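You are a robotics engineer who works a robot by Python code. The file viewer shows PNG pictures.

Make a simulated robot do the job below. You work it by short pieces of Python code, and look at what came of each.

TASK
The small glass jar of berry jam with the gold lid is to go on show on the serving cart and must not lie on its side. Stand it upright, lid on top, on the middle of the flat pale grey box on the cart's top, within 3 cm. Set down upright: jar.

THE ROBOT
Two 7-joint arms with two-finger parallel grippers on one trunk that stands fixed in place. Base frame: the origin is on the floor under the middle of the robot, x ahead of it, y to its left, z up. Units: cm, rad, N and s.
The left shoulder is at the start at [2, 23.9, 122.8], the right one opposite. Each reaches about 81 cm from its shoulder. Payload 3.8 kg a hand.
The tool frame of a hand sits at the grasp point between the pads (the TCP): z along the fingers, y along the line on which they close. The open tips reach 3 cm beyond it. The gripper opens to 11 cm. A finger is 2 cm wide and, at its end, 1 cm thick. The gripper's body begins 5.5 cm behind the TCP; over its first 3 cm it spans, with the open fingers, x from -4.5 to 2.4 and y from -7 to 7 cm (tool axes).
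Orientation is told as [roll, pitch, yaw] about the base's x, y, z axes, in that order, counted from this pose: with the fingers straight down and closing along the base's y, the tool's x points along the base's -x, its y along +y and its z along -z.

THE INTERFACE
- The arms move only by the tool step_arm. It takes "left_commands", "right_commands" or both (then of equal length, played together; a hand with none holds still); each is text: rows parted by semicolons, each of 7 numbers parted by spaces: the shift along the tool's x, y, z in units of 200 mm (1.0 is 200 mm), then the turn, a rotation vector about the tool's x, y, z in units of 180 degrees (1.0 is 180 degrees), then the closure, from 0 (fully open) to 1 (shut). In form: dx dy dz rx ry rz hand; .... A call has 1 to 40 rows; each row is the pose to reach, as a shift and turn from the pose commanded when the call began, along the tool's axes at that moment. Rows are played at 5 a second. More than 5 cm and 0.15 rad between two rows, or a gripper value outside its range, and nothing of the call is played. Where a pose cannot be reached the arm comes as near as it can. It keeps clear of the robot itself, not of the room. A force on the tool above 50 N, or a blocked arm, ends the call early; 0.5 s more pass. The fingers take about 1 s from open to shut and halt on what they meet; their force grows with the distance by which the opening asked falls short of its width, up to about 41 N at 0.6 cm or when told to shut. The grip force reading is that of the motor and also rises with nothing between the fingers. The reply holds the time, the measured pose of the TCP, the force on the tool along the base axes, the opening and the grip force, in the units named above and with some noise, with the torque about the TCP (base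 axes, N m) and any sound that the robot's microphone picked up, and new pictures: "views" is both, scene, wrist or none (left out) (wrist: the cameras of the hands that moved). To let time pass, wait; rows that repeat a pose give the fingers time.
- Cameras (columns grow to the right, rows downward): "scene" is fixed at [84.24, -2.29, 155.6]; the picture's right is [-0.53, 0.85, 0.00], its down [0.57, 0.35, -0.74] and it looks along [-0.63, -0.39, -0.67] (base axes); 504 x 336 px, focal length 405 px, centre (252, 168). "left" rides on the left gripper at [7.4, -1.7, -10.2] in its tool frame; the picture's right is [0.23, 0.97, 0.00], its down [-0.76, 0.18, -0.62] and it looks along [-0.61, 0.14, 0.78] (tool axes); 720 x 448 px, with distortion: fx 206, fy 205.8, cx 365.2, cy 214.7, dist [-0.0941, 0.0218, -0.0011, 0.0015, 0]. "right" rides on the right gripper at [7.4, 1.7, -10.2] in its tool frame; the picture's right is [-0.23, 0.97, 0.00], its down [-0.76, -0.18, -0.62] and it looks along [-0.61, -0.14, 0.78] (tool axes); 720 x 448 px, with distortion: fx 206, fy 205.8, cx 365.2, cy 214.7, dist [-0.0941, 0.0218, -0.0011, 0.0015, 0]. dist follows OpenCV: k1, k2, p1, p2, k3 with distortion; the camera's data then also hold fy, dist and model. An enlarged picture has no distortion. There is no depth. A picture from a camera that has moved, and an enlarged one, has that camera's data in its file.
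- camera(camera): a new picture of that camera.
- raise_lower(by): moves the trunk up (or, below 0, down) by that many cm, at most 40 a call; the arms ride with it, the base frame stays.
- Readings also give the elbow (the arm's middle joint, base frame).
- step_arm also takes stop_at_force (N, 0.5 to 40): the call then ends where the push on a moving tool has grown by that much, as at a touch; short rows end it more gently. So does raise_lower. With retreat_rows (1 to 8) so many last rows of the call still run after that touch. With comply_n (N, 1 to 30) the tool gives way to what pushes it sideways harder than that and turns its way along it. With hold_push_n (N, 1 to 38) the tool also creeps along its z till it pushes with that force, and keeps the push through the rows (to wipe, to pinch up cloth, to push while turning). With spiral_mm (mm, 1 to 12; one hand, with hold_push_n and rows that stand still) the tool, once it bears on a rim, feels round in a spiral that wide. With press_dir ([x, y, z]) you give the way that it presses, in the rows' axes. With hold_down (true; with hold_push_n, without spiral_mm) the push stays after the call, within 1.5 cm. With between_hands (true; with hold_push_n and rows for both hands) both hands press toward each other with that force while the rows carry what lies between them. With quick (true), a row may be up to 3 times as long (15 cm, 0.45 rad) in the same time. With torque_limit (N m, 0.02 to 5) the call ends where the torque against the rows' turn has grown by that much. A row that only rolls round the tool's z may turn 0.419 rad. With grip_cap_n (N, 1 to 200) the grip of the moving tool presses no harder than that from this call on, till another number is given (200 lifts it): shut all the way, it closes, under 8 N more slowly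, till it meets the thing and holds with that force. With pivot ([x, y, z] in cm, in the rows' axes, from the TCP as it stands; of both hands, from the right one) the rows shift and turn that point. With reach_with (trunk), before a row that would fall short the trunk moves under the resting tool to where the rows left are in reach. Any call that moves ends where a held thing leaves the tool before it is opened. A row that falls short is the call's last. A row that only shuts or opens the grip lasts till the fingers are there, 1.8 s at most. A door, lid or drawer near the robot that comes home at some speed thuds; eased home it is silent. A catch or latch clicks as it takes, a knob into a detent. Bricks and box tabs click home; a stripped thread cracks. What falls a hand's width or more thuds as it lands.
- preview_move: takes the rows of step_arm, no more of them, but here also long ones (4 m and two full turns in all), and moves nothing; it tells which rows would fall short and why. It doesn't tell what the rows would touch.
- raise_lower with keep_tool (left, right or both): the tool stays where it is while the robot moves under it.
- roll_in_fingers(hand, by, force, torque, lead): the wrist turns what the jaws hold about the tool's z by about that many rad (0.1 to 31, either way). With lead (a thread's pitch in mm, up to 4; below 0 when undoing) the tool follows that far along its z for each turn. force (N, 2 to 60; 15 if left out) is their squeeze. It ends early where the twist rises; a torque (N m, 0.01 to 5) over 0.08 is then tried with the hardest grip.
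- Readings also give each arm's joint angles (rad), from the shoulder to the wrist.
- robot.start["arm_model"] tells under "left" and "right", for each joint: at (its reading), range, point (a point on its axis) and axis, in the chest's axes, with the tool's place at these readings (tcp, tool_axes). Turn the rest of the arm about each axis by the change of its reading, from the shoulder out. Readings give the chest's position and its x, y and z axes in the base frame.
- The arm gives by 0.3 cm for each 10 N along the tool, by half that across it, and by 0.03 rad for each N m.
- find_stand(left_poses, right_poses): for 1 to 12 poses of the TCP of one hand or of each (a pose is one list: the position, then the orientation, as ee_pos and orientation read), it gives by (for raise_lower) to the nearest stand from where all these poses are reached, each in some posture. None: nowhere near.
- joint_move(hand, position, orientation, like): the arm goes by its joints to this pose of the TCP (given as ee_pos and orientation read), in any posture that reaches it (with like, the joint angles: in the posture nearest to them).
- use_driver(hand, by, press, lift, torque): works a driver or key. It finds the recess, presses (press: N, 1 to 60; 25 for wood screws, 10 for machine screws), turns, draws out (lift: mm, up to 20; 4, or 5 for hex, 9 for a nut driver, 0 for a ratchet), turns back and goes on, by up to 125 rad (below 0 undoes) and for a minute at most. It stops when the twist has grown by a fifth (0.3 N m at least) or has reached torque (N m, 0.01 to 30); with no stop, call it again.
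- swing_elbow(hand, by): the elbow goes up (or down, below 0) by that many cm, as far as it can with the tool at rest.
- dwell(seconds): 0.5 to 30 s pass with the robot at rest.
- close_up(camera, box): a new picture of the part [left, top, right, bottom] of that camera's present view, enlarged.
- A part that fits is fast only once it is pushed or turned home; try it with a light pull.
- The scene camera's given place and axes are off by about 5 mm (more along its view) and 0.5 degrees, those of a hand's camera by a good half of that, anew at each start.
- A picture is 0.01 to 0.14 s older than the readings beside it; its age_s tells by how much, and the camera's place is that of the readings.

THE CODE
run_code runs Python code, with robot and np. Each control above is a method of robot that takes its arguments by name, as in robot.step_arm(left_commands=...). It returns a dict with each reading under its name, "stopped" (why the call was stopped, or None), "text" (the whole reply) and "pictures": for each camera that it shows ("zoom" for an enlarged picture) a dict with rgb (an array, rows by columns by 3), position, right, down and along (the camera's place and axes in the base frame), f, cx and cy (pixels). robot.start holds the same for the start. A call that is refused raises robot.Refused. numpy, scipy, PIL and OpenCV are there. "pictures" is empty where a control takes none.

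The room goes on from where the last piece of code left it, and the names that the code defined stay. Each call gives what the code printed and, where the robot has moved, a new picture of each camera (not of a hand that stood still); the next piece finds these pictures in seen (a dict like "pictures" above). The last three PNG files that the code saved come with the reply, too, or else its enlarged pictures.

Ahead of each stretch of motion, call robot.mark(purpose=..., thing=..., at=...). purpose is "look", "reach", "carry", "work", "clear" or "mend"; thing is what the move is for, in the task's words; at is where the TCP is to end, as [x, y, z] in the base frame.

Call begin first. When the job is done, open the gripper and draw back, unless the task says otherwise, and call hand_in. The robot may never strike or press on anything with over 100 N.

Request:
begin()

```text
The code runs in /workdir/runs/start0.
clock: 0.0
left_ee_pos: [41.43, -7.65, 120.7]
left_orientation: [0.001, 0.0, 0.002]
left_ft_force: [0.2, -0.6, 0.0]
left_wrist_torque: [0.0, 0.0, 0.0]
left_finger_gap: 10.98
left_gripper_force: 0.1
left_joint angles: [1.703, -0.075, -1.18, 1.278, 1.592, -1.972, 1.386]
left_elbow: [33.47, 18.89, 128.22]
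right_ee_pos: [33.84, -39.75, 123.62]
right_orientation: [-0.002, -0.001, -0.001]
right_ft_force: [0.2, -0.3, 0.7]
right_wrist_torque: [-0.04, 0.02, 0.03]
right_finger_gap: 10.99
right_gripper_force: 0.1
right_joint angles: [-0.077, 2.121, 0.339, 1.909, -0.976, 1.597, -2.679]
right_elbow: [6.16, -50.89, 140.1]
trunk travel left (down, up): [-32.5, 24.5]
chest position: [-0.05, -0.02, 122.8]
chest axes: [[1.0, 0.0, 0.0], [0.0, 1.0, 0.0], [0.0, 0.0, 1.0]]
at 0 s; pictures: scene, right, left
```

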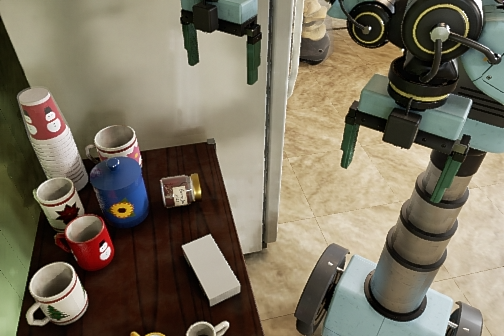

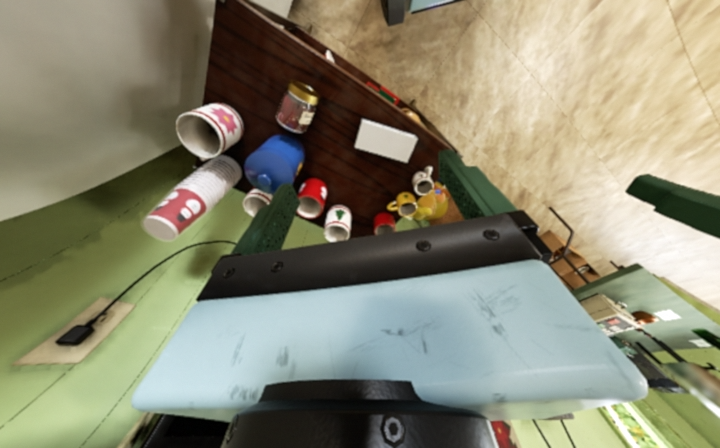

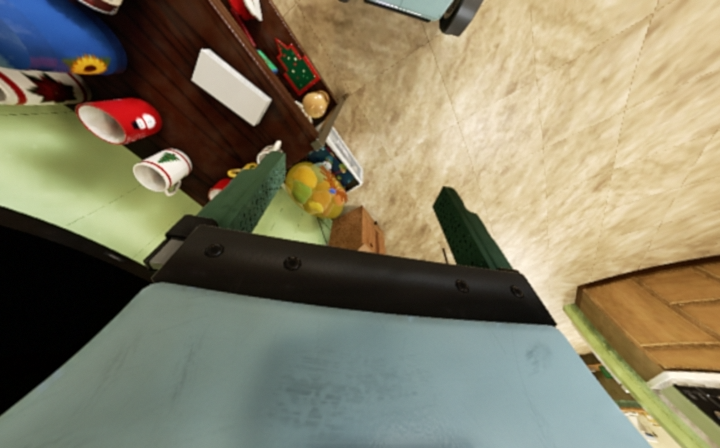

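```python
import cv2, json
from PIL import Image
S=robot.start
print(S.keys())
for k,p in S['pictures'].items():
    print(k,{a:(b if a!='rgb' else b.shape) for a,b in p.items()})
print(S['arm_model'])
z1=robot.close_up(camera='scene',box=[140,150,230,230])
z2=robot.close_up(camera='right',box=[250,60,350,150])
z3=robot.close_up(camera='scene',box=[160,220,265,320])
for z in (z1,z2,z3):
    print({a:(b if a!='rgb' else b.shape) for a,b in z['pictures']['zoom'].items()})
```

```text
dict_keys(['stopped', 'text', 'clock', 'left_ee_pos', 'left_orientation', 'left_ft_force', 'left_wrist_torque', 'left_finger_gap', 'left_gripper_force', 'left_joint angles', 'left_elbow', 'right_ee_pos', 'right_orientation', 'right_ft_force', 'right_wrist_torque', 'right_finger_gap', 'right_gripper_force', 'right_joint angles', 'right_elbow', 'trunk travel left (down, up)', 'chest position', 'chest axes', 'pictures', 'arm_model'])
scene {'position': array([ 84.24,  -2.29, 155.6 ]), 'right': array([-0.5269,  0.8499,  0.    ]), 'down': array([ 0.5716,  0.3544, -0.7401]), 'along': array([-0.629 , -0.39  , -0.6725]), 'f': 405.3, 'cx': 252.0, 'cy': 168.0, 'age_s': 0.035, 'rgb': (336, 504, 3)}
right {'position': array([ 26.34, -38.12, 133.93]), 'right': array([0.2262, 0.9741, 0.001 ]), 'down': array([ 0.7603, -0.1772,  0.6249]), 'along': array([ 0.6088, -0.1406, -0.7807]), 'f': 206.0, 'cx': 365.2, 'cy': 214.7, 'fy': 205.8, 'dist': array([-0.0941,  0.0218, -0.0011,  0.0015,  0.    ]), 'model': 'radial', 'age_s': 0.027, 'rgb': (448, 720, 3)}
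left {'position': array([ 34.21,  -9.28, 131.09]), 'right': array([-0.2282,  0.9736,  0.0027]), 'down': array([0.7614, 0.1767, 0.6238]), 'along': array([ 0.6068,  0.1444, -0.7817]), 'f': 206.0, 'cx': 365.2, 'cy': 214.7, 'fy': 205.8, 'dist': array([-0.0941,  0.0218, -0.0011,  0.0015,  0.    ]), 'model': 'radial', 'age_s': 0.017, 'rgb': (448, 720, 3)}
{'left': {'at': [1.70344, -0.07592, -1.18054, 1.27793, 1.59261, -1.97152, 1.38597], 'range': [[-1.15192, 2.96706], [-0.40143, 2.56563], [-2.56563, 2.56563], [0.03491, 2.51327], [-2.86234, 2.86234], [-2.00713, 2.00713], [-3.00197, 3.00197]], 'point': [[2.0, 16.98, 0.0], [2.0, 23.88, 0.0], [11.56, 23.15, 1.28], [33.51, 18.71, 5.34], [38.04, 10.67, 9.12], [41.49, -7.64, 17.01], [41.49, -7.64, 11.51]], 'axis': [[0.0, -1.0, 0.0], [-0.1323, 0.0, 0.9912], [-0.9884, 0.0758, -0.1319], [0.0937, -0.3793, -0.9205], [-0.1707, 0.9048, -0.3902], [-0.9827, -0.1853, 0.0], [0.0, 0.0001, 1.0]], 'slides': [False, False, False, False, False, False, False], 'tcp': [41.49, -7.65, -1.99], 'tool_axes': [[-1.0, -0.0015, 0.0], [-0.0015, 1.0, -0.0001], [0.0, -0.0001, -1.0]]}, 'right': {'at': [-0.07662, 2.11988, 0.33859, 1.90904, -0.97512, 1.59645, -2.67873], 'range': [[-1.15192, 2.96706], [-0.40143, 2.56563], [-2.56563, 2.56563], [0.03491, 2.51327], [-2.86234, 2.86234], [-2.00713, 2.00713], [-3.00197, 3.00197]], 'point': [[2.0, -16.98, 0.0], [2.0, -23.88, 0.0], [2.39, -32.13, 5.03], [6.13, -50.87, 17.4], [15.71, -48.83, 19.3], [33.81, -39.79, 19.82], [33.81, -39.79, 14.32]], 'axis': [[0.0, -1.0, 0.0], [-0.9971, 0.0, 0.0765], [0.0399, -0.853, 0.5204], [-0.2697, 0.4923, 0.8276], [0.8944, 0.4466, 0.0258], [-0.4468, 0.8946, 0.0002], [0.0, 0.0002, -1.0]], 'slides': [False, False, False, False, False, False, False], 'tcp': [33.81, -39.78, 0.82], 'tool_axes':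 [[-1.0, -0.0002, 0.0], [-0.0002, 1.0, 0.0002], [0.0, 0.0002, -1.0]]}}
{'position': array([ 84.24,  -2.29, 155.6 ]), 'right': array([-0.5269,  0.8499,  0.    ]), 'down': array([ 0.5716,  0.3544, -0.7401]), 'along': array([-0.629 , -0.39  , -0.6725]), 'f': 1702.1, 'cx': 533.4, 'cy': 75.6, 'age_s': 0.035, 'rgb': (336, 504, 3)}
{'position': array([ 26.34, -38.12, 133.93]), 'right': array([0.2262, 0.9741, 0.001 ]), 'down': array([ 0.7603, -0.1772,  0.6249]), 'along': array([ 0.6088, -0.1406, -0.7807]), 'f': 914.1, 'cx': 670.4, 'cy': 740.0, 'age_s': 0.027, 'rgb': (450, 720, 3)}
{'position': array([ 84.24,  -2.29, 155.6 ]), 'right': array([-0.5269,  0.8499,  0.    ]), 'down': array([ 0.5716,  0.3544, -0.7401]), 'along': array([-0.629 , -0.39  , -0.6725]), 'f': 1361.7, 'cx': 384.7, 'cy': -174.7, 'age_s': 0.035, 'rgb': (336, 504, 3)}
at 0 s; pictures: 002_zoom.png, 003_zoom.png, 004_zoom.png
```

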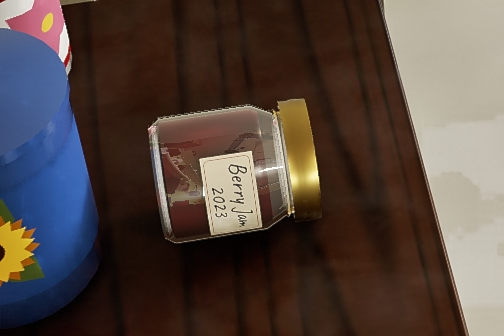

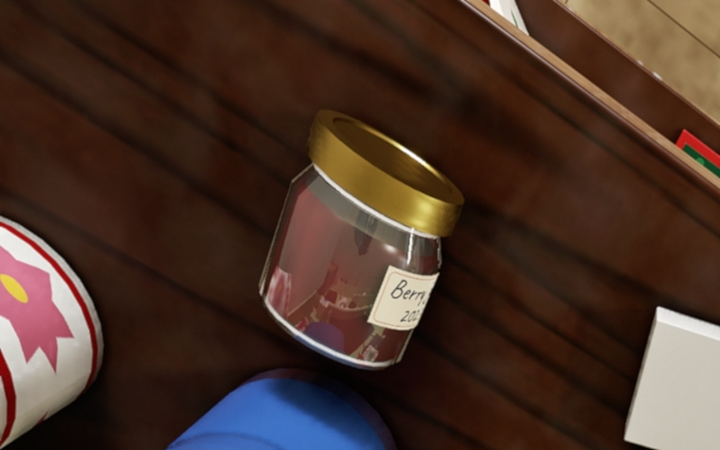

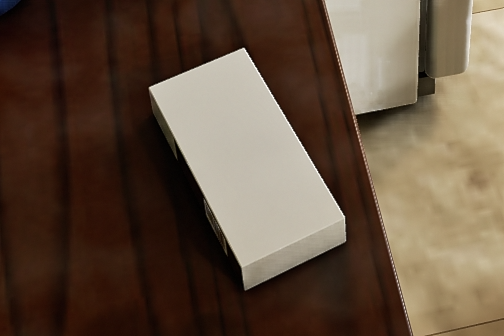

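```python
z4=robot.close_up(camera='right',box=[335,105,435,175])
z5=robot.close_up(camera='left',box=[170,35,290,135])
z6=robot.close_up(camera='right',box=[130,0,470,250])
for z in (z4,z5,z6):
    print({a:(b if a!='rgb' else b.shape) for a,b in z['pictures']['zoom'].items()})
```

```text
{'position': array([ 26.34, -38.12, 133.93]), 'right': array([0.2262, 0.9741, 0.001 ]), 'down': array([ 0.7603, -0.1772,  0.6249]), 'along': array([ 0.6088, -0.1406, -0.7807]), 'f': 1256.6, 'cx': 235.2, 'cy': 692.9, 'age_s': 0.027, 'rgb': (450, 720, 3)}
{'position': array([ 34.21,  -9.28, 131.09]), 'right': array([-0.2282,  0.9736,  0.0027]), 'down': array([0.7614, 0.1767, 0.6238]), 'along': array([ 0.6068,  0.1444, -0.7817]), 'f': 786.1, 'cx': 923.7, 'cy': 762.4, 'age_s': 0.017, 'rgb': (450, 720, 3)}
{'position': array([ 26.34, -38.12, 133.93]), 'right': array([0.2262, 0.9741, 0.001 ]), 'down': array([ 0.7603, -0.1772,  0.6249]), 'along': array([ 0.6088, -0.1406, -0.7807]), 'f': 336.2, 'cx': 480.5, 'cy': 385.1, 'age_s': 0.027, 'rgb': (450, 720, 3)}
at 0 s; pictures: 005_zoom.png, 006_zoom.png, 007_zoom.png
```

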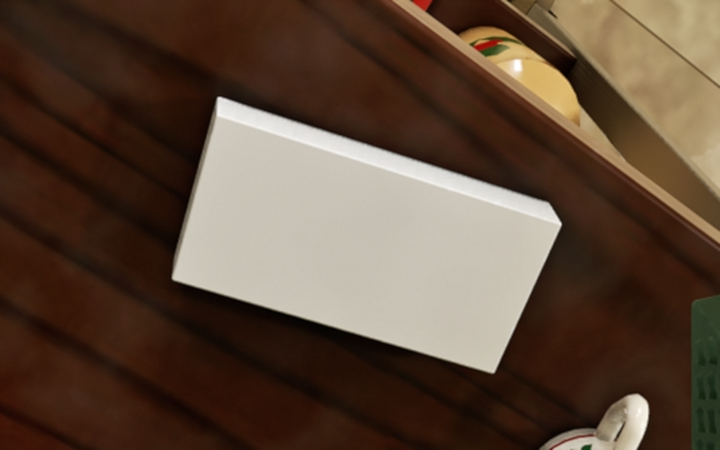

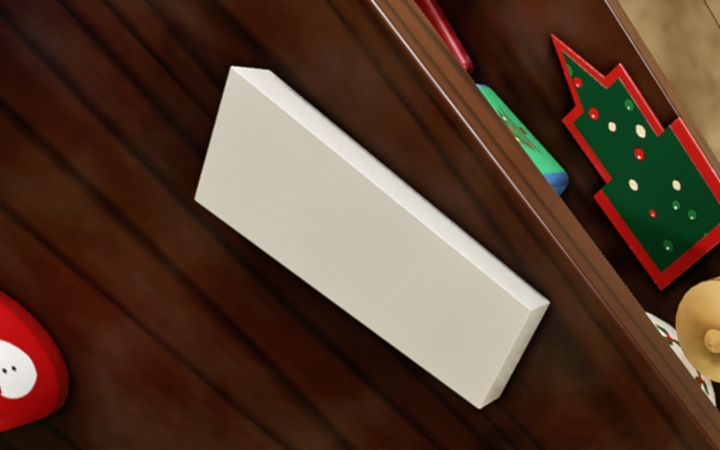

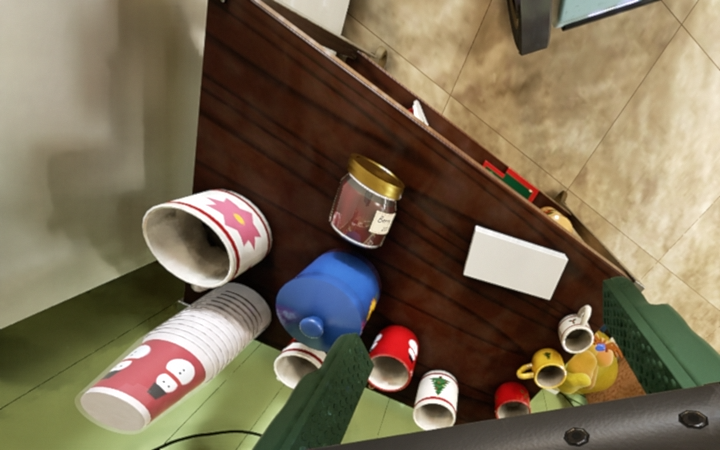

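```python
def Z(z): return z['pictures']['zoom']
def ray(p,u,v):
    if 'dist' in p:
        K=np.array([[p['f'],0,p['cx']],[0,p['fy'],p['cy']],[0,0,1]])
        x,y=cv2.undistortPointsIter(np.array([[[u,v]]],float),K,np.array(p['dist']),None,None,(3,100,1e-9))[0,0]
    else:
        x=(u-p['cx'])/p['f']; y=(v-p['cy'])/p['f']
    d=p['along']+x*p['right']+y*p['down']
    return np.array(p['position'],float),d/np.linalg.norm(d)
def tri(obs):
    A=np.zeros((3,3));b=np.zeros(3);R=[]
    for p,u,v in obs:
        o,d=ray(p,u,v);M=np.eye(3)-np.outer(d,d);A+=M;b+=M@o;R.append((o,M))
    X=np.linalg.solve(A,b)
    return X.round(2),[round(float(np.linalg.norm(M@(X-o))),2) for o,M in R]
def onz(p,u,v,z):
    o,d=ray(p,u,v);return (o+d*(z-o[2])/d[2]).round(2)
def proj(p,X):
    X=np.atleast_2d(X)-p['position']
    x=X@p['right']/(X@p['along']);y=X@p['down']/(X@p['along'])
    if 'dist' in p:
        k1,k2,p1,p2,k3=p['dist'];r2=x*x+y*y;s=1+k1*r2+k2*r2*r2
        x,y=x*s+2*p1*x*y+p2*(r2+2*x*x),y*s+p1*(r2+2*y*y)+2*p2*x*y
    return np.c_[p['cx']+p['f']*x,p['cy']+p.get('fy',p['f'])*y]
s,r,l=Z(z3),Z(z4),Z(z5)
C=[]
for a,b,c in [((244.5,47.5),(216,116),(231,66)),((149,88),(172,279),(194.5,199)),((242,267),(495,373),(480,409)),((345,216),(561,224),(531,311))]:
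    t=tri([(s,*a),(r,*b),(l,*c)]);C.append(t[0]);print(t, tri([(r,*b),(l,*c)]))
C=np.array(C);print(C.mean(0),[np.linalg.norm(C[i]-C[i-1]) for i in range(4)])
print('bottom',tri([(s,346,241),(r,549,202),(l,549.5,303)]),tri([(r,218,97),(l,269,70)]),tri([(s,245,291),(l,499,397)]))
sj,rj=Z(z1),Z(z2)
print('jar approx centre',tri([(sj,237,169),(rj,361,243)]))
```

```text
(array([ 39.08, -41.75,  81.15]), [0.07, 0.08, 0.11]) (array([ 39.12, -41.81,  81.06]), [0.09, 0.09])
(array([ 45.13, -45.19,  81.02]), [0.02, 0.17, 0.18]) (array([ 45.13, -45.2 ,  81.03]), [0.17, 0.17])
(array([ 52.54, -32.1 ,  80.98]), [0.06, 0.15, 0.19]) (array([ 52.66, -32.15,  80.76]), [0.16, 0.16])
(array([ 46.46, -28.73,  81.07]), [0.11, 0.14, 0.18]) (array([ 46.6 , -28.8 ,  80.76]), [0.12, 0.12])
[ 45.8025 -36.9425  81.055 ] [np.float64(14.96633555684223), np.float64(6.9608189173401165), np.float64(15.041868235029845), np.float64(6.952078825790167)]
bottom (array([ 46.48, -28.7 ,  78.26]), [0.1, 0.14, 0.18]) (array([ 39.1 , -41.75,  78.36]), [0.11, 0.11]) (array([ 52.64, -31.97,  78.52]), [0.03, 0.03])
jar approx centre (array([ 31.94, -55.66,  81.92]), [0.19, 0.19])
at 0 s; pictures: none, as the robot has not moved
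```

```python
z7=robot.close_up(camera='scene',box=[150,168,213,212]);z8=robot.close_up(camera='right',box=[265,75,330,140])
sj2,rj2=Z(z7),Z(z8)
Image.fromarray(sj2['rgb']).resize((1008,672),Image.LANCZOS).save('a.png')
Image.fromarray(rj2['rgb']).resize((1440,900),Image.LANCZOS).save('b.png')
z9=robot.close_up(camera='scene',box=[0,70,260,260]);sw=Z(z9)
Image.fromarray(sw['rgb']).resize((1008,672),Image.LANCZOS).save('c.png')
```

```text
at 0 s; pictures: a.png, b.png, c.png
```

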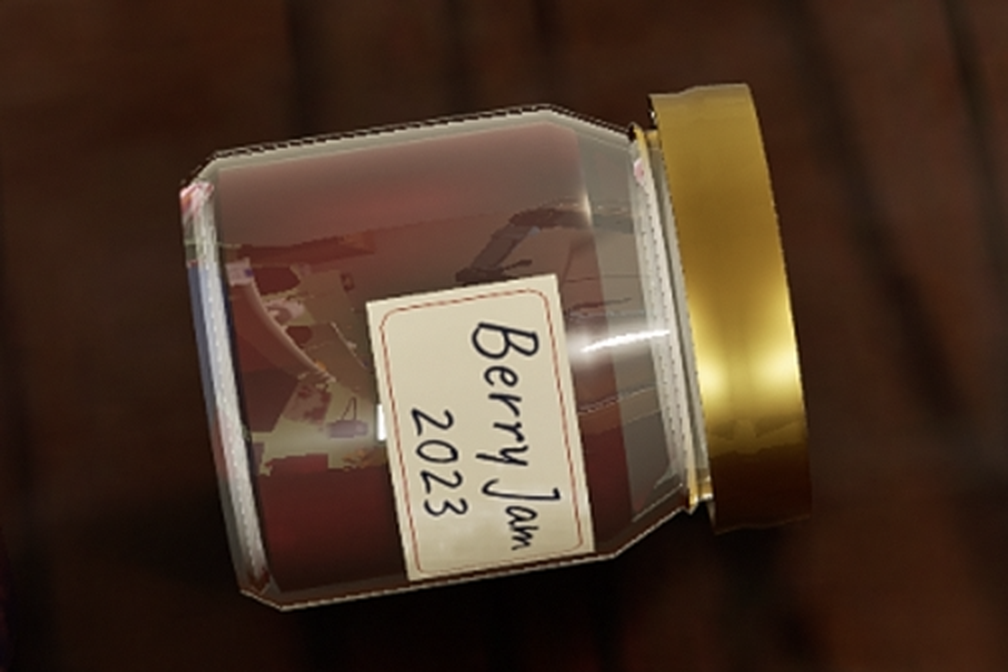

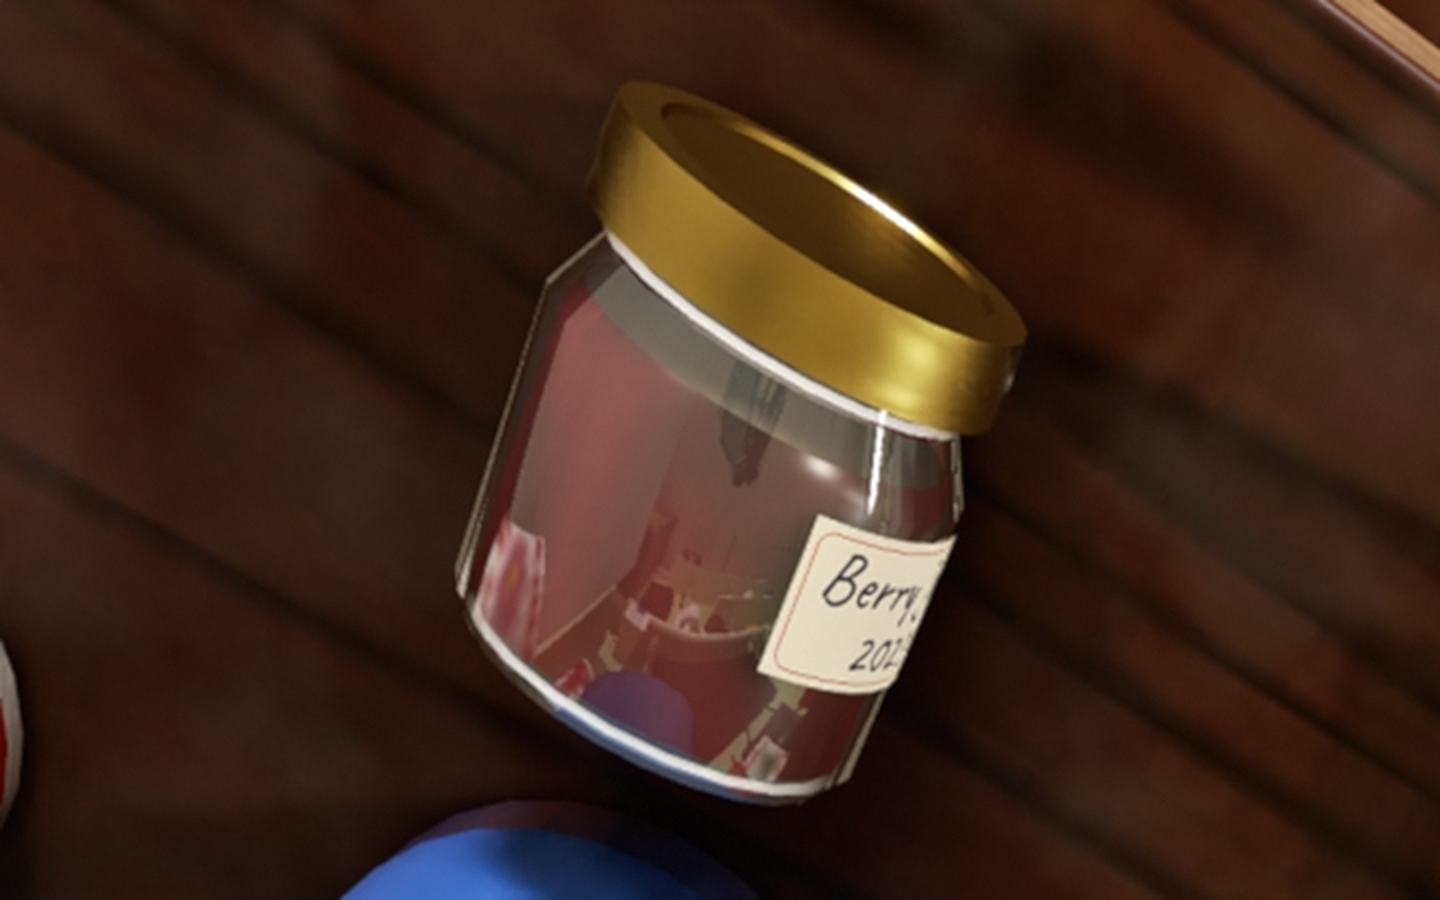

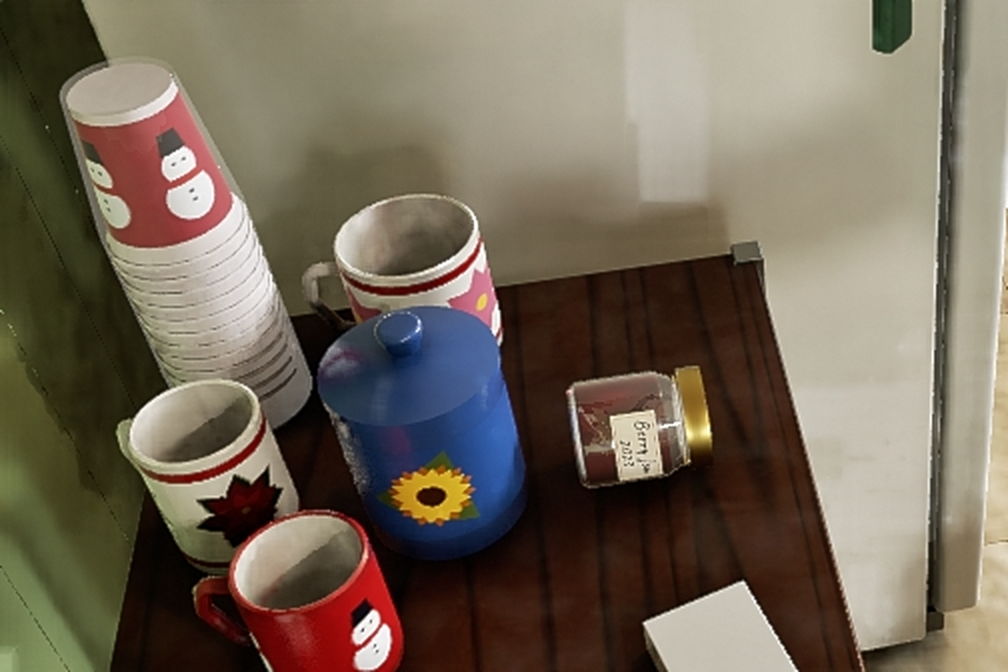

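```python
from scipy.optimize import least_squares
from scipy.spatial.transform import Rotation as Rot, Slerp
def circ(c,a,rad,n=360):
    a=a/np.linalg.norm(a);u=np.cross(a,[0.3,0.1,1.0]);u/=np.linalg.norm(u);v=np.cross(a,u)
    t=np.linspace(0,2*np.pi,n)[:,None];return c+rad*(np.cos(t)*u+np.sin(t)*v)
# rings: 0 bottom, 1 lower body, 2 shoulder, 3 lid low, 4 lid top
obs=[(sj2,0,[(180,188),(241,591),(207,400)]),(sj2,1,[(214,152),(279,610)]),(sj2,2,[(546,104),(616,557)]),(sj2,3,[(648,94),(717,533)]),(sj2,4,[(748,84),(811,519),(790,300)]),
     (rj2,1,[(456,588),(848,781)]),(rj2,2,[(547,280),(964,510)]),(rj2,3,[(586,190),(990,430),(760,350)]),(rj2,4,[(624,85),(1026,335),(800,253),(850,168)]),(rj2,0,[(650,771),(790,805),(500,676)])]
def rings(x):
    b=x[:3];a=np.array([np.cos(x[3])*np.cos(x[4]),np.sin(x[3])*np.cos(x[4]),np.sin(x[4])])
    return b,a,[(0,x[5]),(x[6],x[7]),(x[8],x[7]),(x[9],x[10]),(x[11],x[10])]
def res(x):
    b,a,R=rings(x);o=[]
    for p,i,pts in obs:
        P=proj(p,circ(b+a*R[i][0],a,R[i][1],1500))
        if p is sj2:P=P+x[12:14]
        for q in pts:o.append(np.min(np.linalg.norm(P-np.array(q)/2,axis=1)))
    return np.r_[o,x[12:14]*0.05]
x0=np.array([34.5,-59,81.8,2.2,0,3,.4,3.4,5.5,7,3.2,8.5,0,0])
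f=least_squares(res,x0,diff_step=None,x_scale=1);print(f.x.round(2),np.abs(f.fun).max())
jb,ja,JR=rings(f.x);print(jb,ja,jb+ja*f.x[11]/2)
rw=Z(z6)
print('label corners',tri([(sj2,555/2,274/2),(rj2,819/2,515/2)]),tri([(sj2,366/2,302/2),(rj2,757/2,671/2)]))
print('knob',tri([(sw,399/2,327/2),(rw,311,328)]))
print('mug pink rim',tri([(sw,407/2,238/2),(rw,187,243)]))
print('cups top',tri([(sw,122/2,90/2),(rw,113,408)]))
print('red mug',tri([(sw,298/2,562/2),(rw,389,372)]))
print('cart corner',tri([(sw,747/2,250/2),(rw,220,0)]))
sc=S['pictures']['scene']
print('tree mug',tri([(sc,53,280),(rw,435,414)]))
print('white mug',tri([(sc,201,331),(rw,577,339)]))
for q in [(214,143),(240,250),(262,333),(160,149),(40,215),(20,330)]:print(q,onz(sc,*q,78.3))
print('fridge bottom',[onz(sc,*q,2) for q in [(245,254),(263,250),(276,241)]])
```

```text
[ 3.556e+01 -5.950e+01  8.031e+01  2.350e+00 -1.000e-02  3.640e+00
  5.300e-01  3.910e+00  6.100e+00  7.800e+00  3.750e+00  9.490e+00
  4.060e+00 -3.394e+01] 1.814317238484825
[ 35.56462621 -59.49520258  80.30862752] [-0.70505773  0.70912389 -0.00607511] [ 32.22043259 -56.13172258  80.27981236]
label corners (array([ 32.74, -53.53,  85.28]), [0.11, 0.11]) (array([ 34.85, -55.68,  85.3 ]), [0.13, 0.13])
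knob (array([ 42.53, -64.84,  94.93]), [0.24, 0.24])
mug pink rim (array([ 30.37, -78.61,  88.28]), [0.38, 0.38])
cups top (array([ 42.65, -86.37, 105.16]), [0.45, 0.45])
red mug (array([ 56.15, -61.29,  87.91]), [0.36, 0.36])
cart corner (array([ 10.85, -62.25,  81.2 ]), [0.26, 0.26])
tree mug (array([ 67.7 , -56.86,  87.54]), [0.39, 0.39])
white mug (array([ 59.5 , -28.62,  83.5 ]), [0.01, 0.01])
(214, 143) [  8.42 -62.91  78.3 ]
(240, 250) [ 37.45 -34.58  78.3 ]
(262, 333) [ 51.75 -20.13  78.3 ]
(160, 149) [ 19.25 -74.95  78.3 ]
(40, 215) [ 54.97 -83.17  78.3 ]
(20, 330) [ 76.34 -60.95  78.3 ]
fridge bottom [array([ -8.08, -63.3 ,   2.  ]), array([-14.33, -57.44,   2.  ]), array([-21.98, -54.87,   2.  ])]
at 0 s; pictures: none, as the robot has not moved
```

```python
def res2(x):
    o=res(x);return np.r_[o,(x[2]-x[7]-78.3)*30,x[12:14]*0.3]
f=least_squares(res2,x0);print(f.x.round(3),np.abs(f.fun).max())
jb,ja,JR=rings(f.x);print(jb,ja,jb+ja*f.x[11]/2)
ims=[]
for p in (sj2,rj2):
    im=p['rgb'].copy()
    for h,rad in JR:
        P=proj(p,circ(jb+ja*h,ja,rad))
        cv2.polylines(im,[P.round().astype(np.int32)],True,(0,255,0),1)
    ims.append(cv2.resize(im,(720,450)))
Image.fromarray(np.hstack(ims)).save('a.png')
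zz=robot.close_up(camera='scene',box=[0,0,504,336]);Image.fromarray(Z(zz)['rgb']).resize((1512,1008),Image.LANCZOS).save('b.png')
Image.fromarray(S['pictures']['right']['rgb']).resize((1440,896),Image.LANCZOS).save('c.png')
```

```text
[ 3.5356e+01 -5.8895e+01  8.2055e+01  2.3520e+00 -7.0000e-03  3.3740e+00
  5.4700e-01  3.7910e+00  6.0400e+00  7.7150e+00  3.6580e+00  9.3600e+00
 -6.8020e+00 -1.1430e+00] 2.9232788307828725
[ 35.35581832 -58.89537593  82.05489564] [-0.70430626  0.7098584  -0.00733072] [ 32.0596447  -55.57321813  82.02058768]
at 0 s; pictures: a.png, b.png, c.png
```

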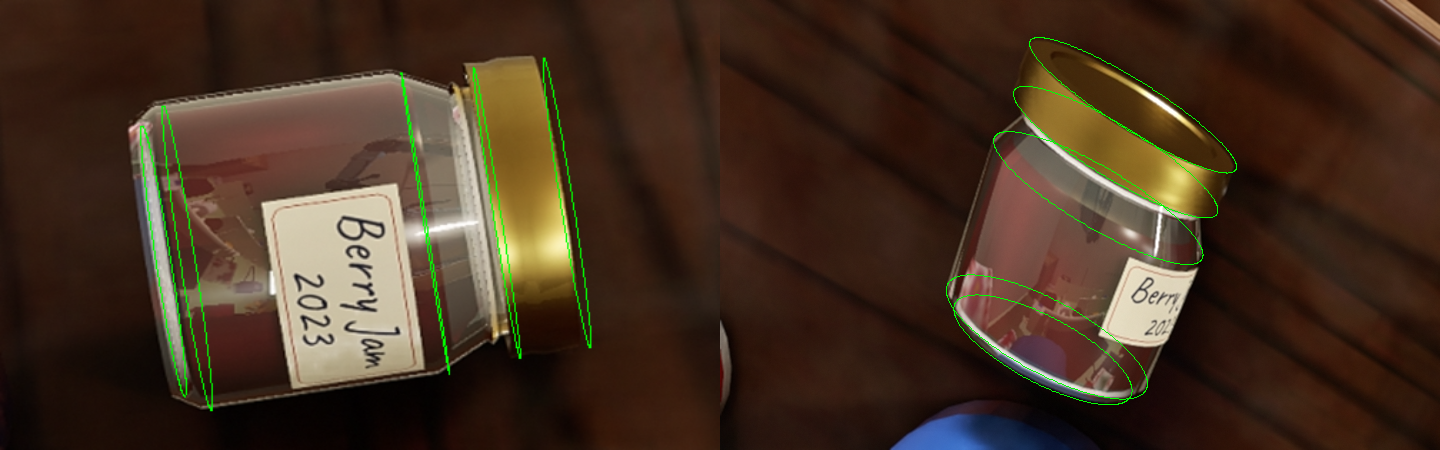

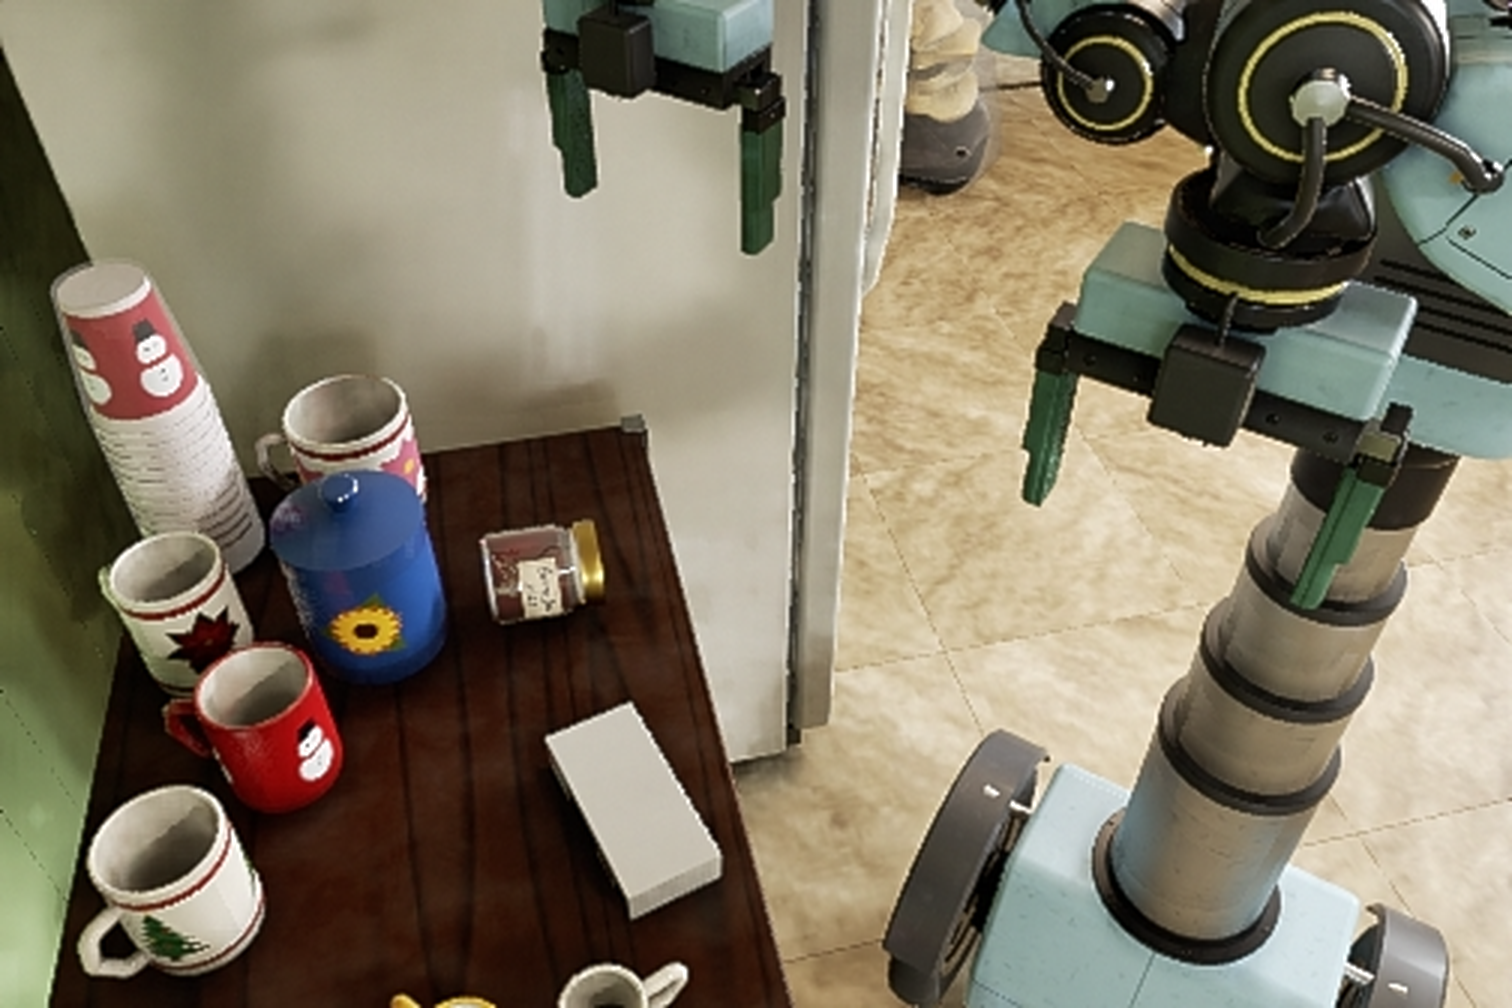

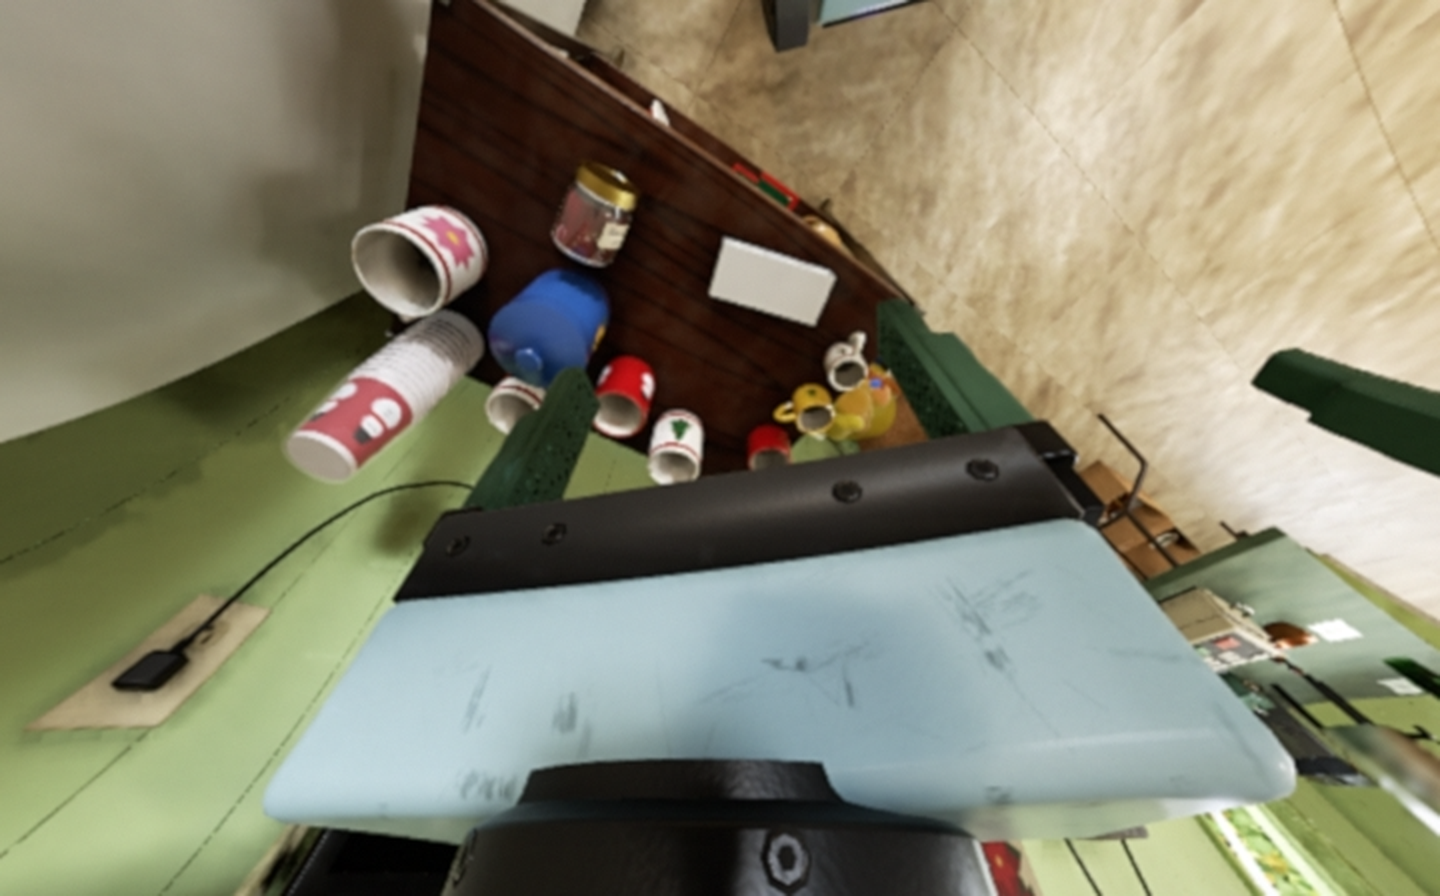

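```python
R0=np.diag([-1.,1,-1])
def RPY(r,p,y): return Rot.from_euler('xyz',[r,p,y]).as_matrix()@R0
def toRPY(R): return Rot.from_matrix(R@R0.T).as_euler('xyz')
def rows(base,poses):
    p0,Rb=base;o=[]
    for p,R,g in poses:
        d=Rb.T@(p-p0)/20;w=Rot.from_matrix(Rb.T@R).as_rotvec()/np.pi
        o.append(' '.join('%.5f'%v for v in [*d,*w,g]))
    return '; '.join(o)
def steps(base,poses):
    P=[base[0]]+[p[0] for p in poses];Rr=[base[1]]+[p[1] for p in poses]
    return max(np.linalg.norm(P[i+1]-P[i]) for i in range(len(poses))),max(Rot.from_matrix(Rr[i].T@Rr[i+1]).magnitude() for i in range(len(poses)))
cmd=(np.array(S['right_ee_pos']),RPY(*S['right_orientation']))
D=np.radians
yaw0=np.arctan2(-ja[1],-ja[0]);th=D(45)
Rg=RPY(0,-th,yaw0);H=4.5;OFF=1.3
G=jb+ja*H;G[2]=82.07
Pg=G-OFF*Rg[:,2];Ppre=Pg-10*Rg[:,2]
BOX=C.mean(0)
print(Pg,Ppre,yaw0)
for yw in (-60,-90,-119):
    Rp=RPY(0,np.pi/2-th,D(yw));Pp=BOX+[0,0,H]-OFF*Rp[:,2]
    Rm=RPY(0,0,(yaw0+D(yw))/2)
    path=[(Ppre,Rg,0),(Pg,Rg,0),(Pg+[-1,1,6],Rg,0),((Pg+Pp)/2+[-2,2,10],Rm,0),(Pp+[0,0,4],Rp,0),(Pp,Rp,0),(Pp-10*Rp[:,2]+[0,0,3],Rp,0)]
    pr=robot.preview_move(right_commands=rows(cmd,path));print(yw,pr['text'])
print(pr.keys())
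rr=S['pictures']['right']
print('fridge corner',tri([(sc,786/3,753/3),(rw,340,36)]))
```

```text
[ 31.53899709 -55.04846619  82.98923882] [ 26.55866594 -50.02887442  90.06030663] -0.7893242348292234
-60 right hand would fall short: row 1, 2, 3, 7 (row 1: joint 5 at its end (1 is at the shoulder); short by 2.4 cm and 0.087 rad; no clear posture reaches the last pose from here; it does with the tool turned by [-0.192, -0.419, -0.262] rad about the base axes; with reach_with the robot looks for a place from which the rows are in reach)
-90 right hand would fall short: row 1, 2, 3 (row 1: joint 5 at its end (1 is at the shoulder); short by 2.4 cm and 0.087 rad; another posture of the arm reaches the last pose; with reach_with the robot looks for a place from which the rows are in reach)
-119 right hand would fall short: row 1, 2, 3 (row 1: joint 5 at its end (1 is at the shoulder); short by 2.4 cm and 0.087 rad; another posture of the arm reaches the last pose; with reach_with the robot looks for a place from which the rows are in reach)
dict_keys(['stopped', 'text', 'right hand would fall short', 'pictures'])
fridge corner (array([  4.64, -56.31,  29.33]), [8.38, 8.38])
at 0 s; pictures: scene
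```

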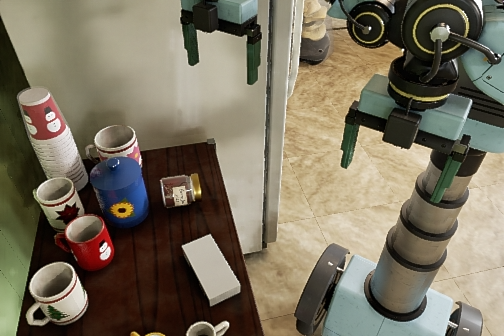

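```python
M=S['arm_model']['right'];q0=np.array(M['at']);lim=np.array(M['range']);PT=np.array(M['point']);AX=np.array(M['axis']);AX/=np.linalg.norm(AX,axis=1)[:,None]
def fk(q,chest=122.8):
    R=np.eye(3);t=np.zeros(3);pts=[]
    Rs=Rot.from_rotvec(AX*(q-q0)[:,None]).as_matrix()
    for i in range(7):
        pts.append(R@PT[i]+t)
        t=t+R@(PT[i]-Rs[i]@PT[i]);R=R@Rs[i]
    c=np.array([0,0,chest])
    return R@np.array(M['tcp'])+t+c,R@np.array(M['tool_axes']).T,np.array(pts)+c
def ik(p,R,qi,chest=122.8,w=0.01,bounds=True):
    def r(q):
        a,b,_=fk(q,chest);return np.r_[(a-p),30*Rot.from_matrix(b@R.T).as_rotvec(),w*(q-qi)]
    s=least_squares(r,np.clip(qi,lim[:,0]+1e-3,lim[:,1]-1e-3),bounds=(lim[:,0],lim[:,1]) if bounds else (-np.inf,np.inf),max_nfev=60)
    return s.x,np.linalg.norm(s.fun[:6])
rng=np.random.default_rng(0)
def fam(p,R,chest=122.8,n=30):
    out=[]
    for i in range(n):
        q,e=ik(p,R,rng.uniform(lim[:,0],lim[:,1]),chest)
        if e<0.1:out.append((q,fk(q,chest)[2][3]))
    out.sort(key=lambda t:(np.sign(t[0][5]),t[1][2]))
    for q,e in out:print(q.round(2),e.round(0))
np.set_printoptions(suppress=True,linewidth=150)
print('grasp');fam(Pg,Rg)
Rp=RPY(0,np.pi/2-th,D(-100));Pp=BOX+[0,0,H]-OFF*Rp[:,2]
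print('place');fam(Pp,Rp)
```

```text
grasp
[-0.24  0.15  0.62  1.96  0.05 -1.08  0.3 ] [ -3. -30.  91.]
[-0.29  0.22  0.56  1.96  0.05 -1.07  0.41] [ -5. -33.  92.]
[ 0.85 -0.33  1.78  1.96 -0.05 -1.07 -1.18] [ 25. -16. 102.]
[-0.56  0.82  0.2   1.96  0.07 -1.03  1.2 ] [ -7. -48. 103.]
[-0.58  0.91  0.15  1.96  0.07 -1.02  1.32] [ -6. -50. 105.]
[-0.61  1.07  0.05  1.96  0.07 -1.01  1.53] [ -4. -52. 109.]
[ 1.35 -0.07  2.32  1.96 -0.07 -1.04 -1.88] [ 33. -24. 114.]
[ 2.86  1.69  2.57  1.96  0.05 -0.98  2.03] [  3. -56. 117.]
[ 2.97  1.67  2.45  1.96  0.04 -0.98  2.05] [  3. -56. 117.]
[ 2.97  1.67  2.45  1.96  0.04 -0.98  2.05] [  3. -56. 117.]
[ 0.34  1.5  -1.25  1.96  0.04 -0.98  2.12] [  5. -56. 118.]
[ 1.58  1.46 -2.57  1.96  0.03 -0.98  2.27] [  7. -56. 120.]
[ 1.58  0.2   2.57  1.96 -0.07 -1.01 -2.31] [ 33. -32. 121.]
place
[ 0.49  0.28  0.53  1.2   0.76 -2.01  1.4 ] [ 19. -34.  97.]
[ 0.43  0.83 -0.32  1.2   1.66 -1.45  1.61] [ 14. -47. 103.]
[ 0.81  1.07 -1.17  1.2   2.2  -1.12  1.48] [ 16. -51. 111.]
[ 0.83  1.08 -1.18  1.2   2.21 -1.11  1.48] [ 16. -51. 112.]
[ 0.85  1.08 -1.23  1.2   2.24 -1.1   1.46] [ 16. -51. 112.]
[ 0.87  1.08 -1.26  1.2   2.26 -1.09  1.46] [ 16. -51. 112.]
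[ 1.12  1.1  -1.66  1.2   2.48 -1.01  1.36] [ 17. -51. 115.]
[ 1.41  0.05  2.14  1.2  -1.29 -1.72  0.39] [ 33. -28. 116.]
[ 1.22  1.09 -1.83  1.2   2.58 -0.98  1.3 ] [ 18. -51. 116.]
[ 1.28  1.08 -1.92  1.2   2.64 -0.96  1.27] [ 19. -51. 117.]
[ 1.56  0.18  2.43  1.2  -1.6  -1.5   0.36] [ 33. -32. 120.]
[ 1.62  0.26  2.57  1.2  -1.74 -1.4   0.37] [ 33. -34. 122.]
[ 0.39  0.7  -0.1   1.2  -1.68  1.59 -1.53] [ 14. -44. 101.]
[ 1.17  1.09 -1.74  1.2  -0.62  0.99 -1.81] [ 18. -51. 116.]
[ 1.31  1.07 -1.97  1.2  -0.47  0.95 -1.89] [ 19. -51. 117.]
[ 1.32  1.07 -1.99  1.2  -0.46  0.95 -1.89] [ 19. -51. 117.]
at 0 s; pictures: none, as the robot has not moved
```

```python
from scipy.interpolate import CubicSpline
def ease(n):
    t=np.arange(1,n+1)/n;return 0.5*t+0.5*(3*t*t-2*t**3)
def bez(P,s):
    P=[np.array(p,float) for p in P]
    while len(P)>1:P=[(1-s)*a+s*b for a,b in zip(P,P[1:])]
    return P[0]
def sl(Ra,Rb,s): return Ra@Rot.from_rotvec(np.clip(s,0,1)*Rot.from_matrix(Ra.T@Rb).as_rotvec()).as_matrix()
def plan(thd,yw,OFF=0.8):
    th=D(thd);Rg=RPY(0,-th,yaw0);Pg=G-OFF*Rg[:,2];Ppre=Pg-10*Rg[:,2]
    Rp=RPY(0,np.pi/2-th,D(yw));Pp=BOX+[0,0,H]-OFF*Rp[:,2]
    A=[(bez([cmd[0],Ppre-10*Rg[:,2],Ppre],s),sl(cmd[1],Rg,s),0) for s in ease(10)]
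    B=[(Pg,Rg,0)]
    Cc=[(bez([Pg,Pg+[0,0,11],Pp+[0,0,9],Pp+[0,0,2]],s),sl(Rg,Rp,(s-0.1)/0.8),0) for s in ease(18)]
    E=[(Pp,Rp,0),(Pp-9*Rp[:,2]+[0,0,3],Rp,0)]
    return A+B+Cc+E
for thd in (20,25,30,35):
    for yw in (-120,-135):
        print(thd,yw,robot.preview_move(right_commands=rows(cmd,plan(thd,yw)))['text'])
q=q0.copy()
for p,R,g in plan(28,-130):
    q,e=ik(p,R,q,w=0.05);pts=fk(q)[2];print(p.round(1),q.round(2),round(e,2),pts[3].round(0),pts[5].round(0))
```

```text
20 -120 every row is in reach
20 -135 every row is in reach
25 -120 every row is in reach
25 -135 every row is in reach
30 -120 every row is in reach
30 -135 every row is in reach
35 -120 every row is in reach
35 -135 every row is in reach
[ 32.8 -40.9 120.7] [ 0.    2.03  0.24  2.   -1.08  1.56 -2.6 ] 0.0 [  5. -52. 138.] [ 32. -41. 140.]
[ 31.5 -42.4 116.9] [ 0.17  1.93  0.04  2.11 -1.22  1.53 -2.51] 0.0 [  3. -54. 135.] [ 30. -42. 136.]
[ 30.2 -44.  112.6] [ 0.36  1.98 -0.3   2.2  -1.32  1.34 -2.45] 0.0 [  0. -54. 135.] [ 28. -43. 131.]
[ 29.1 -45.7 108.2] [ 0.41  2.03 -0.54  2.27 -1.46  1.14 -2.35] 0.0 [ -1. -53. 136.] [ 26. -44. 127.]
[ 28.3 -47.3 104. ] [ 0.41  2.04 -0.71  2.31 -1.66  0.99 -2.18] 0.0 [ -1. -54. 135.] [ 24. -45. 122.]
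[ 27.8 -48.8 100.3] [ 0.4   2.   -0.85  2.31 -1.89  0.9  -1.98] 0.0 [ -1. -54. 134.] [ 23. -45. 118.]
[ 27.7 -50.   97.1] [ 0.4   1.95 -0.95  2.3  -2.1   0.86 -1.77] 0.0 [ -0. -55. 132.] [ 22. -46. 115.]
[ 27.9 -51.   94.6] [ 0.4   1.88 -1.03  2.27 -2.27  0.87 -1.6 ] 0.0 [  0. -55. 130.] [ 22. -46. 112.]
[ 28.2 -51.7  92.8] [ 0.4   1.83 -1.07  2.24 -2.39  0.88 -1.47] 0.0 [  1. -56. 129.] [ 22. -46. 110.]
[ 28.6 -52.1  91.6] [ 0.4   1.79 -1.09  2.21 -2.47  0.9  -1.38] 0.0 [  2. -56. 127.] [ 22. -46. 108.]
[ 31.9 -55.4  82.8] [ 0.37  1.53 -1.13  1.87 -2.55  0.81 -1.46] 0.0 [  5. -56. 120.] [ 26. -49. 100.]
[ 32.  -55.4  83.8] [ 0.37  1.56 -1.12  1.89 -2.53  0.82 -1.47] 0.0 [  4. -56. 120.] [ 26. -49. 101.]
[ 32.1 -55.2  85. ] [ 0.39  1.58 -1.11  1.92 -2.5   0.84 -1.48] 0.0 [  4. -56. 121.] [ 26. -49. 102.]
[ 32.5 -54.7  86.3] [ 0.41  1.6  -1.09  1.94 -2.41  0.84 -1.51] 0.0 [  4. -56. 122.] [ 26. -49. 103.]
[ 33.  -54.   87.6] [ 0.44  1.62 -1.06  1.93 -2.22  0.83 -1.55] 0.0 [  4. -56. 122.] [ 27. -50. 105.]
[ 33.8 -53.   88.9] [ 0.47  1.62 -1.03  1.91 -2.02  0.83 -1.6 ] 0.0 [  4. -56. 123.] [ 29. -50. 107.]
[ 34.8 -51.6  90. ] [ 0.5   1.61 -1.    1.88 -1.83  0.84 -1.63] 0.0 [  4. -56. 123.] [ 30. -51. 108.]
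[ 35.9 -50.1  90.9] [ 0.52  1.59 -0.97  1.84 -1.67  0.86 -1.63] 0.0 [  4. -56. 122.] [ 31. -52. 109.]
[ 37.2 -48.3  91.6] [ 0.54  1.56 -0.95  1.8  -1.52  0.87 -1.61] 0.0 [  5. -56. 121.] [ 32. -52. 110.]
[ 38.6 -46.5  92.1] [ 0.55  1.52 -0.94  1.75 -1.38  0.86 -1.58] 0.0 [  6. -56. 120.] [ 33. -52. 109.]
[ 40.  -44.6  92.3] [ 0.55  1.48 -0.92  1.72 -1.26  0.83 -1.55] 0.0 [  6. -56. 119.] [ 34. -52. 109.]
[ 41.3 -42.8  92.2] [ 0.54  1.44 -0.91  1.68 -1.13  0.79 -1.52] 0.0 [  7. -56. 118.] [ 35. -52. 107.]
[ 42.5 -41.3  92. ] [ 0.51  1.4  -0.9   1.65 -1.01  0.74 -1.51] 0.0 [  7. -55. 117.] [ 35. -52. 106.]
[ 43.5 -40.   91.5] [ 0.46  1.36 -0.88  1.62 -0.88  0.68 -1.53] 0.0 [  8. -55. 116.] [ 35. -52. 104.]
[ 44.3 -38.9  90.8] [ 0.4   1.32 -0.84  1.59 -0.74  0.63 -1.56] 0.0 [  8. -55. 114.] [ 35. -51. 102.]
[ 44.8 -38.2  90.1] [ 0.33  1.27 -0.79  1.56 -0.62  0.6  -1.61] 0.0 [  8. -54. 113.] [ 34. -51. 100.]
[ 45.1 -37.8  89.3] [ 0.31  1.24 -0.77  1.54 -0.58  0.58 -1.63] 0.0 [  8. -54. 112.] [ 34. -51.  98.]
[ 45.3 -37.5  88.6] [ 0.31  1.22 -0.77  1.52 -0.59  0.59 -1.63] 0.0 [  8. -53. 111.] [ 35. -50.  98.]
[ 45.3 -37.5  87.9] [ 0.31  1.2  -0.77  1.51 -0.59  0.59 -1.65] 0.0 [  8. -53. 111.] [ 35. -50.  97.]
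[ 45.3 -37.5  85.9] [ 0.29  1.15 -0.77  1.45 -0.59  0.61 -1.69] 0.0 [  8. -53. 109.] [ 35. -50.  95.]
[ 40.2 -43.6  93.2] [ 0.15  1.5  -0.75  1.61 -0.16  0.67 -1.93] 0.0 [  5. -56. 119.] [ 29. -56. 102.]
at 0 s; pictures: scene
```

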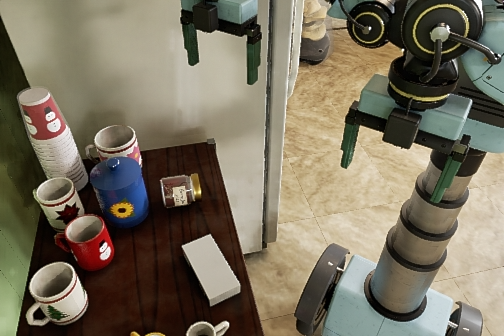

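```python
def plane(p,a,b):
    o,d1=ray(p,*a);_,d2=ray(p,*b);n=np.cross(d1,d2);n/=np.linalg.norm(n);return n,n@o
def line_at(pl1,pl2,extra):
    return np.linalg.solve(np.array([pl1[0],pl2[0],extra[0]]),[pl1[1],pl2[1],extra[1]]).round(1)
n=np.array([0.71,0.70,0])
for z in (0,3,6):
    P=[onz(rr,575/2,36/2,z),onz(rr,585/2,1,z),onz(sc,735/3,762/3,z),onz(sc,786/3,753/3,z)]
    print(z,P,[round(p@n,1) for p in P])
a=plane(rr,(1,440/2),(360/2,290/2));b=plane(sc,(0,20/3),(90/3,255/3))
for z in (80,100,120):
    X=line_at(a,b,(np.array([0,0,1.]),z));print(X,X@n)
print(a,b)
robot.close_up(camera='right',box=[200,0,330,60]);robot.close_up(camera='scene',box=[220,200,320,280]);
```

```text
0 [array([  0.54, -71.69,   0.  ]), array([ -4.61, -66.72,   0.  ]), array([ -9.29, -64.09,   0.  ]), array([-14.88, -58.27,   0.  ])] [np.float64(-49.8), np.float64(-50.0), np.float64(-51.5), np.float64(-51.4)]
3 [array([  1.12, -70.94,   3.  ]), array([ -3.92, -66.07,   3.  ]), array([ -7.48, -62.9 ,   3.  ]), array([-12.97, -57.19,   3.  ])] [np.float64(-48.9), np.float64(-49.0), np.float64(-49.3), np.float64(-49.2)]
6 [array([  1.7 , -70.19,   6.  ]), array([ -3.22, -65.43,   6.  ]), array([ -5.68, -61.71,   6.  ]), array([-11.06, -56.11,   6.  ])] [np.float64(-47.9), np.float64(-48.1), np.float64(-47.2), np.float64(-47.1)]
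[  33.5 -106.3   80. ] -50.62499999999999
[  33.3 -105.5  100. ] -50.207
[  33.1 -104.6  120. ] -49.71899999999999
(array([0.9949382 , 0.10034696, 0.00533528]), np.float64(23.095999817130117)) (array([ 0.89040745, -0.45433028,  0.02754222]), np.float64(80.33390876872792))
at 0 s; pictures: 025_zoom.png, 026_zoom.png
```

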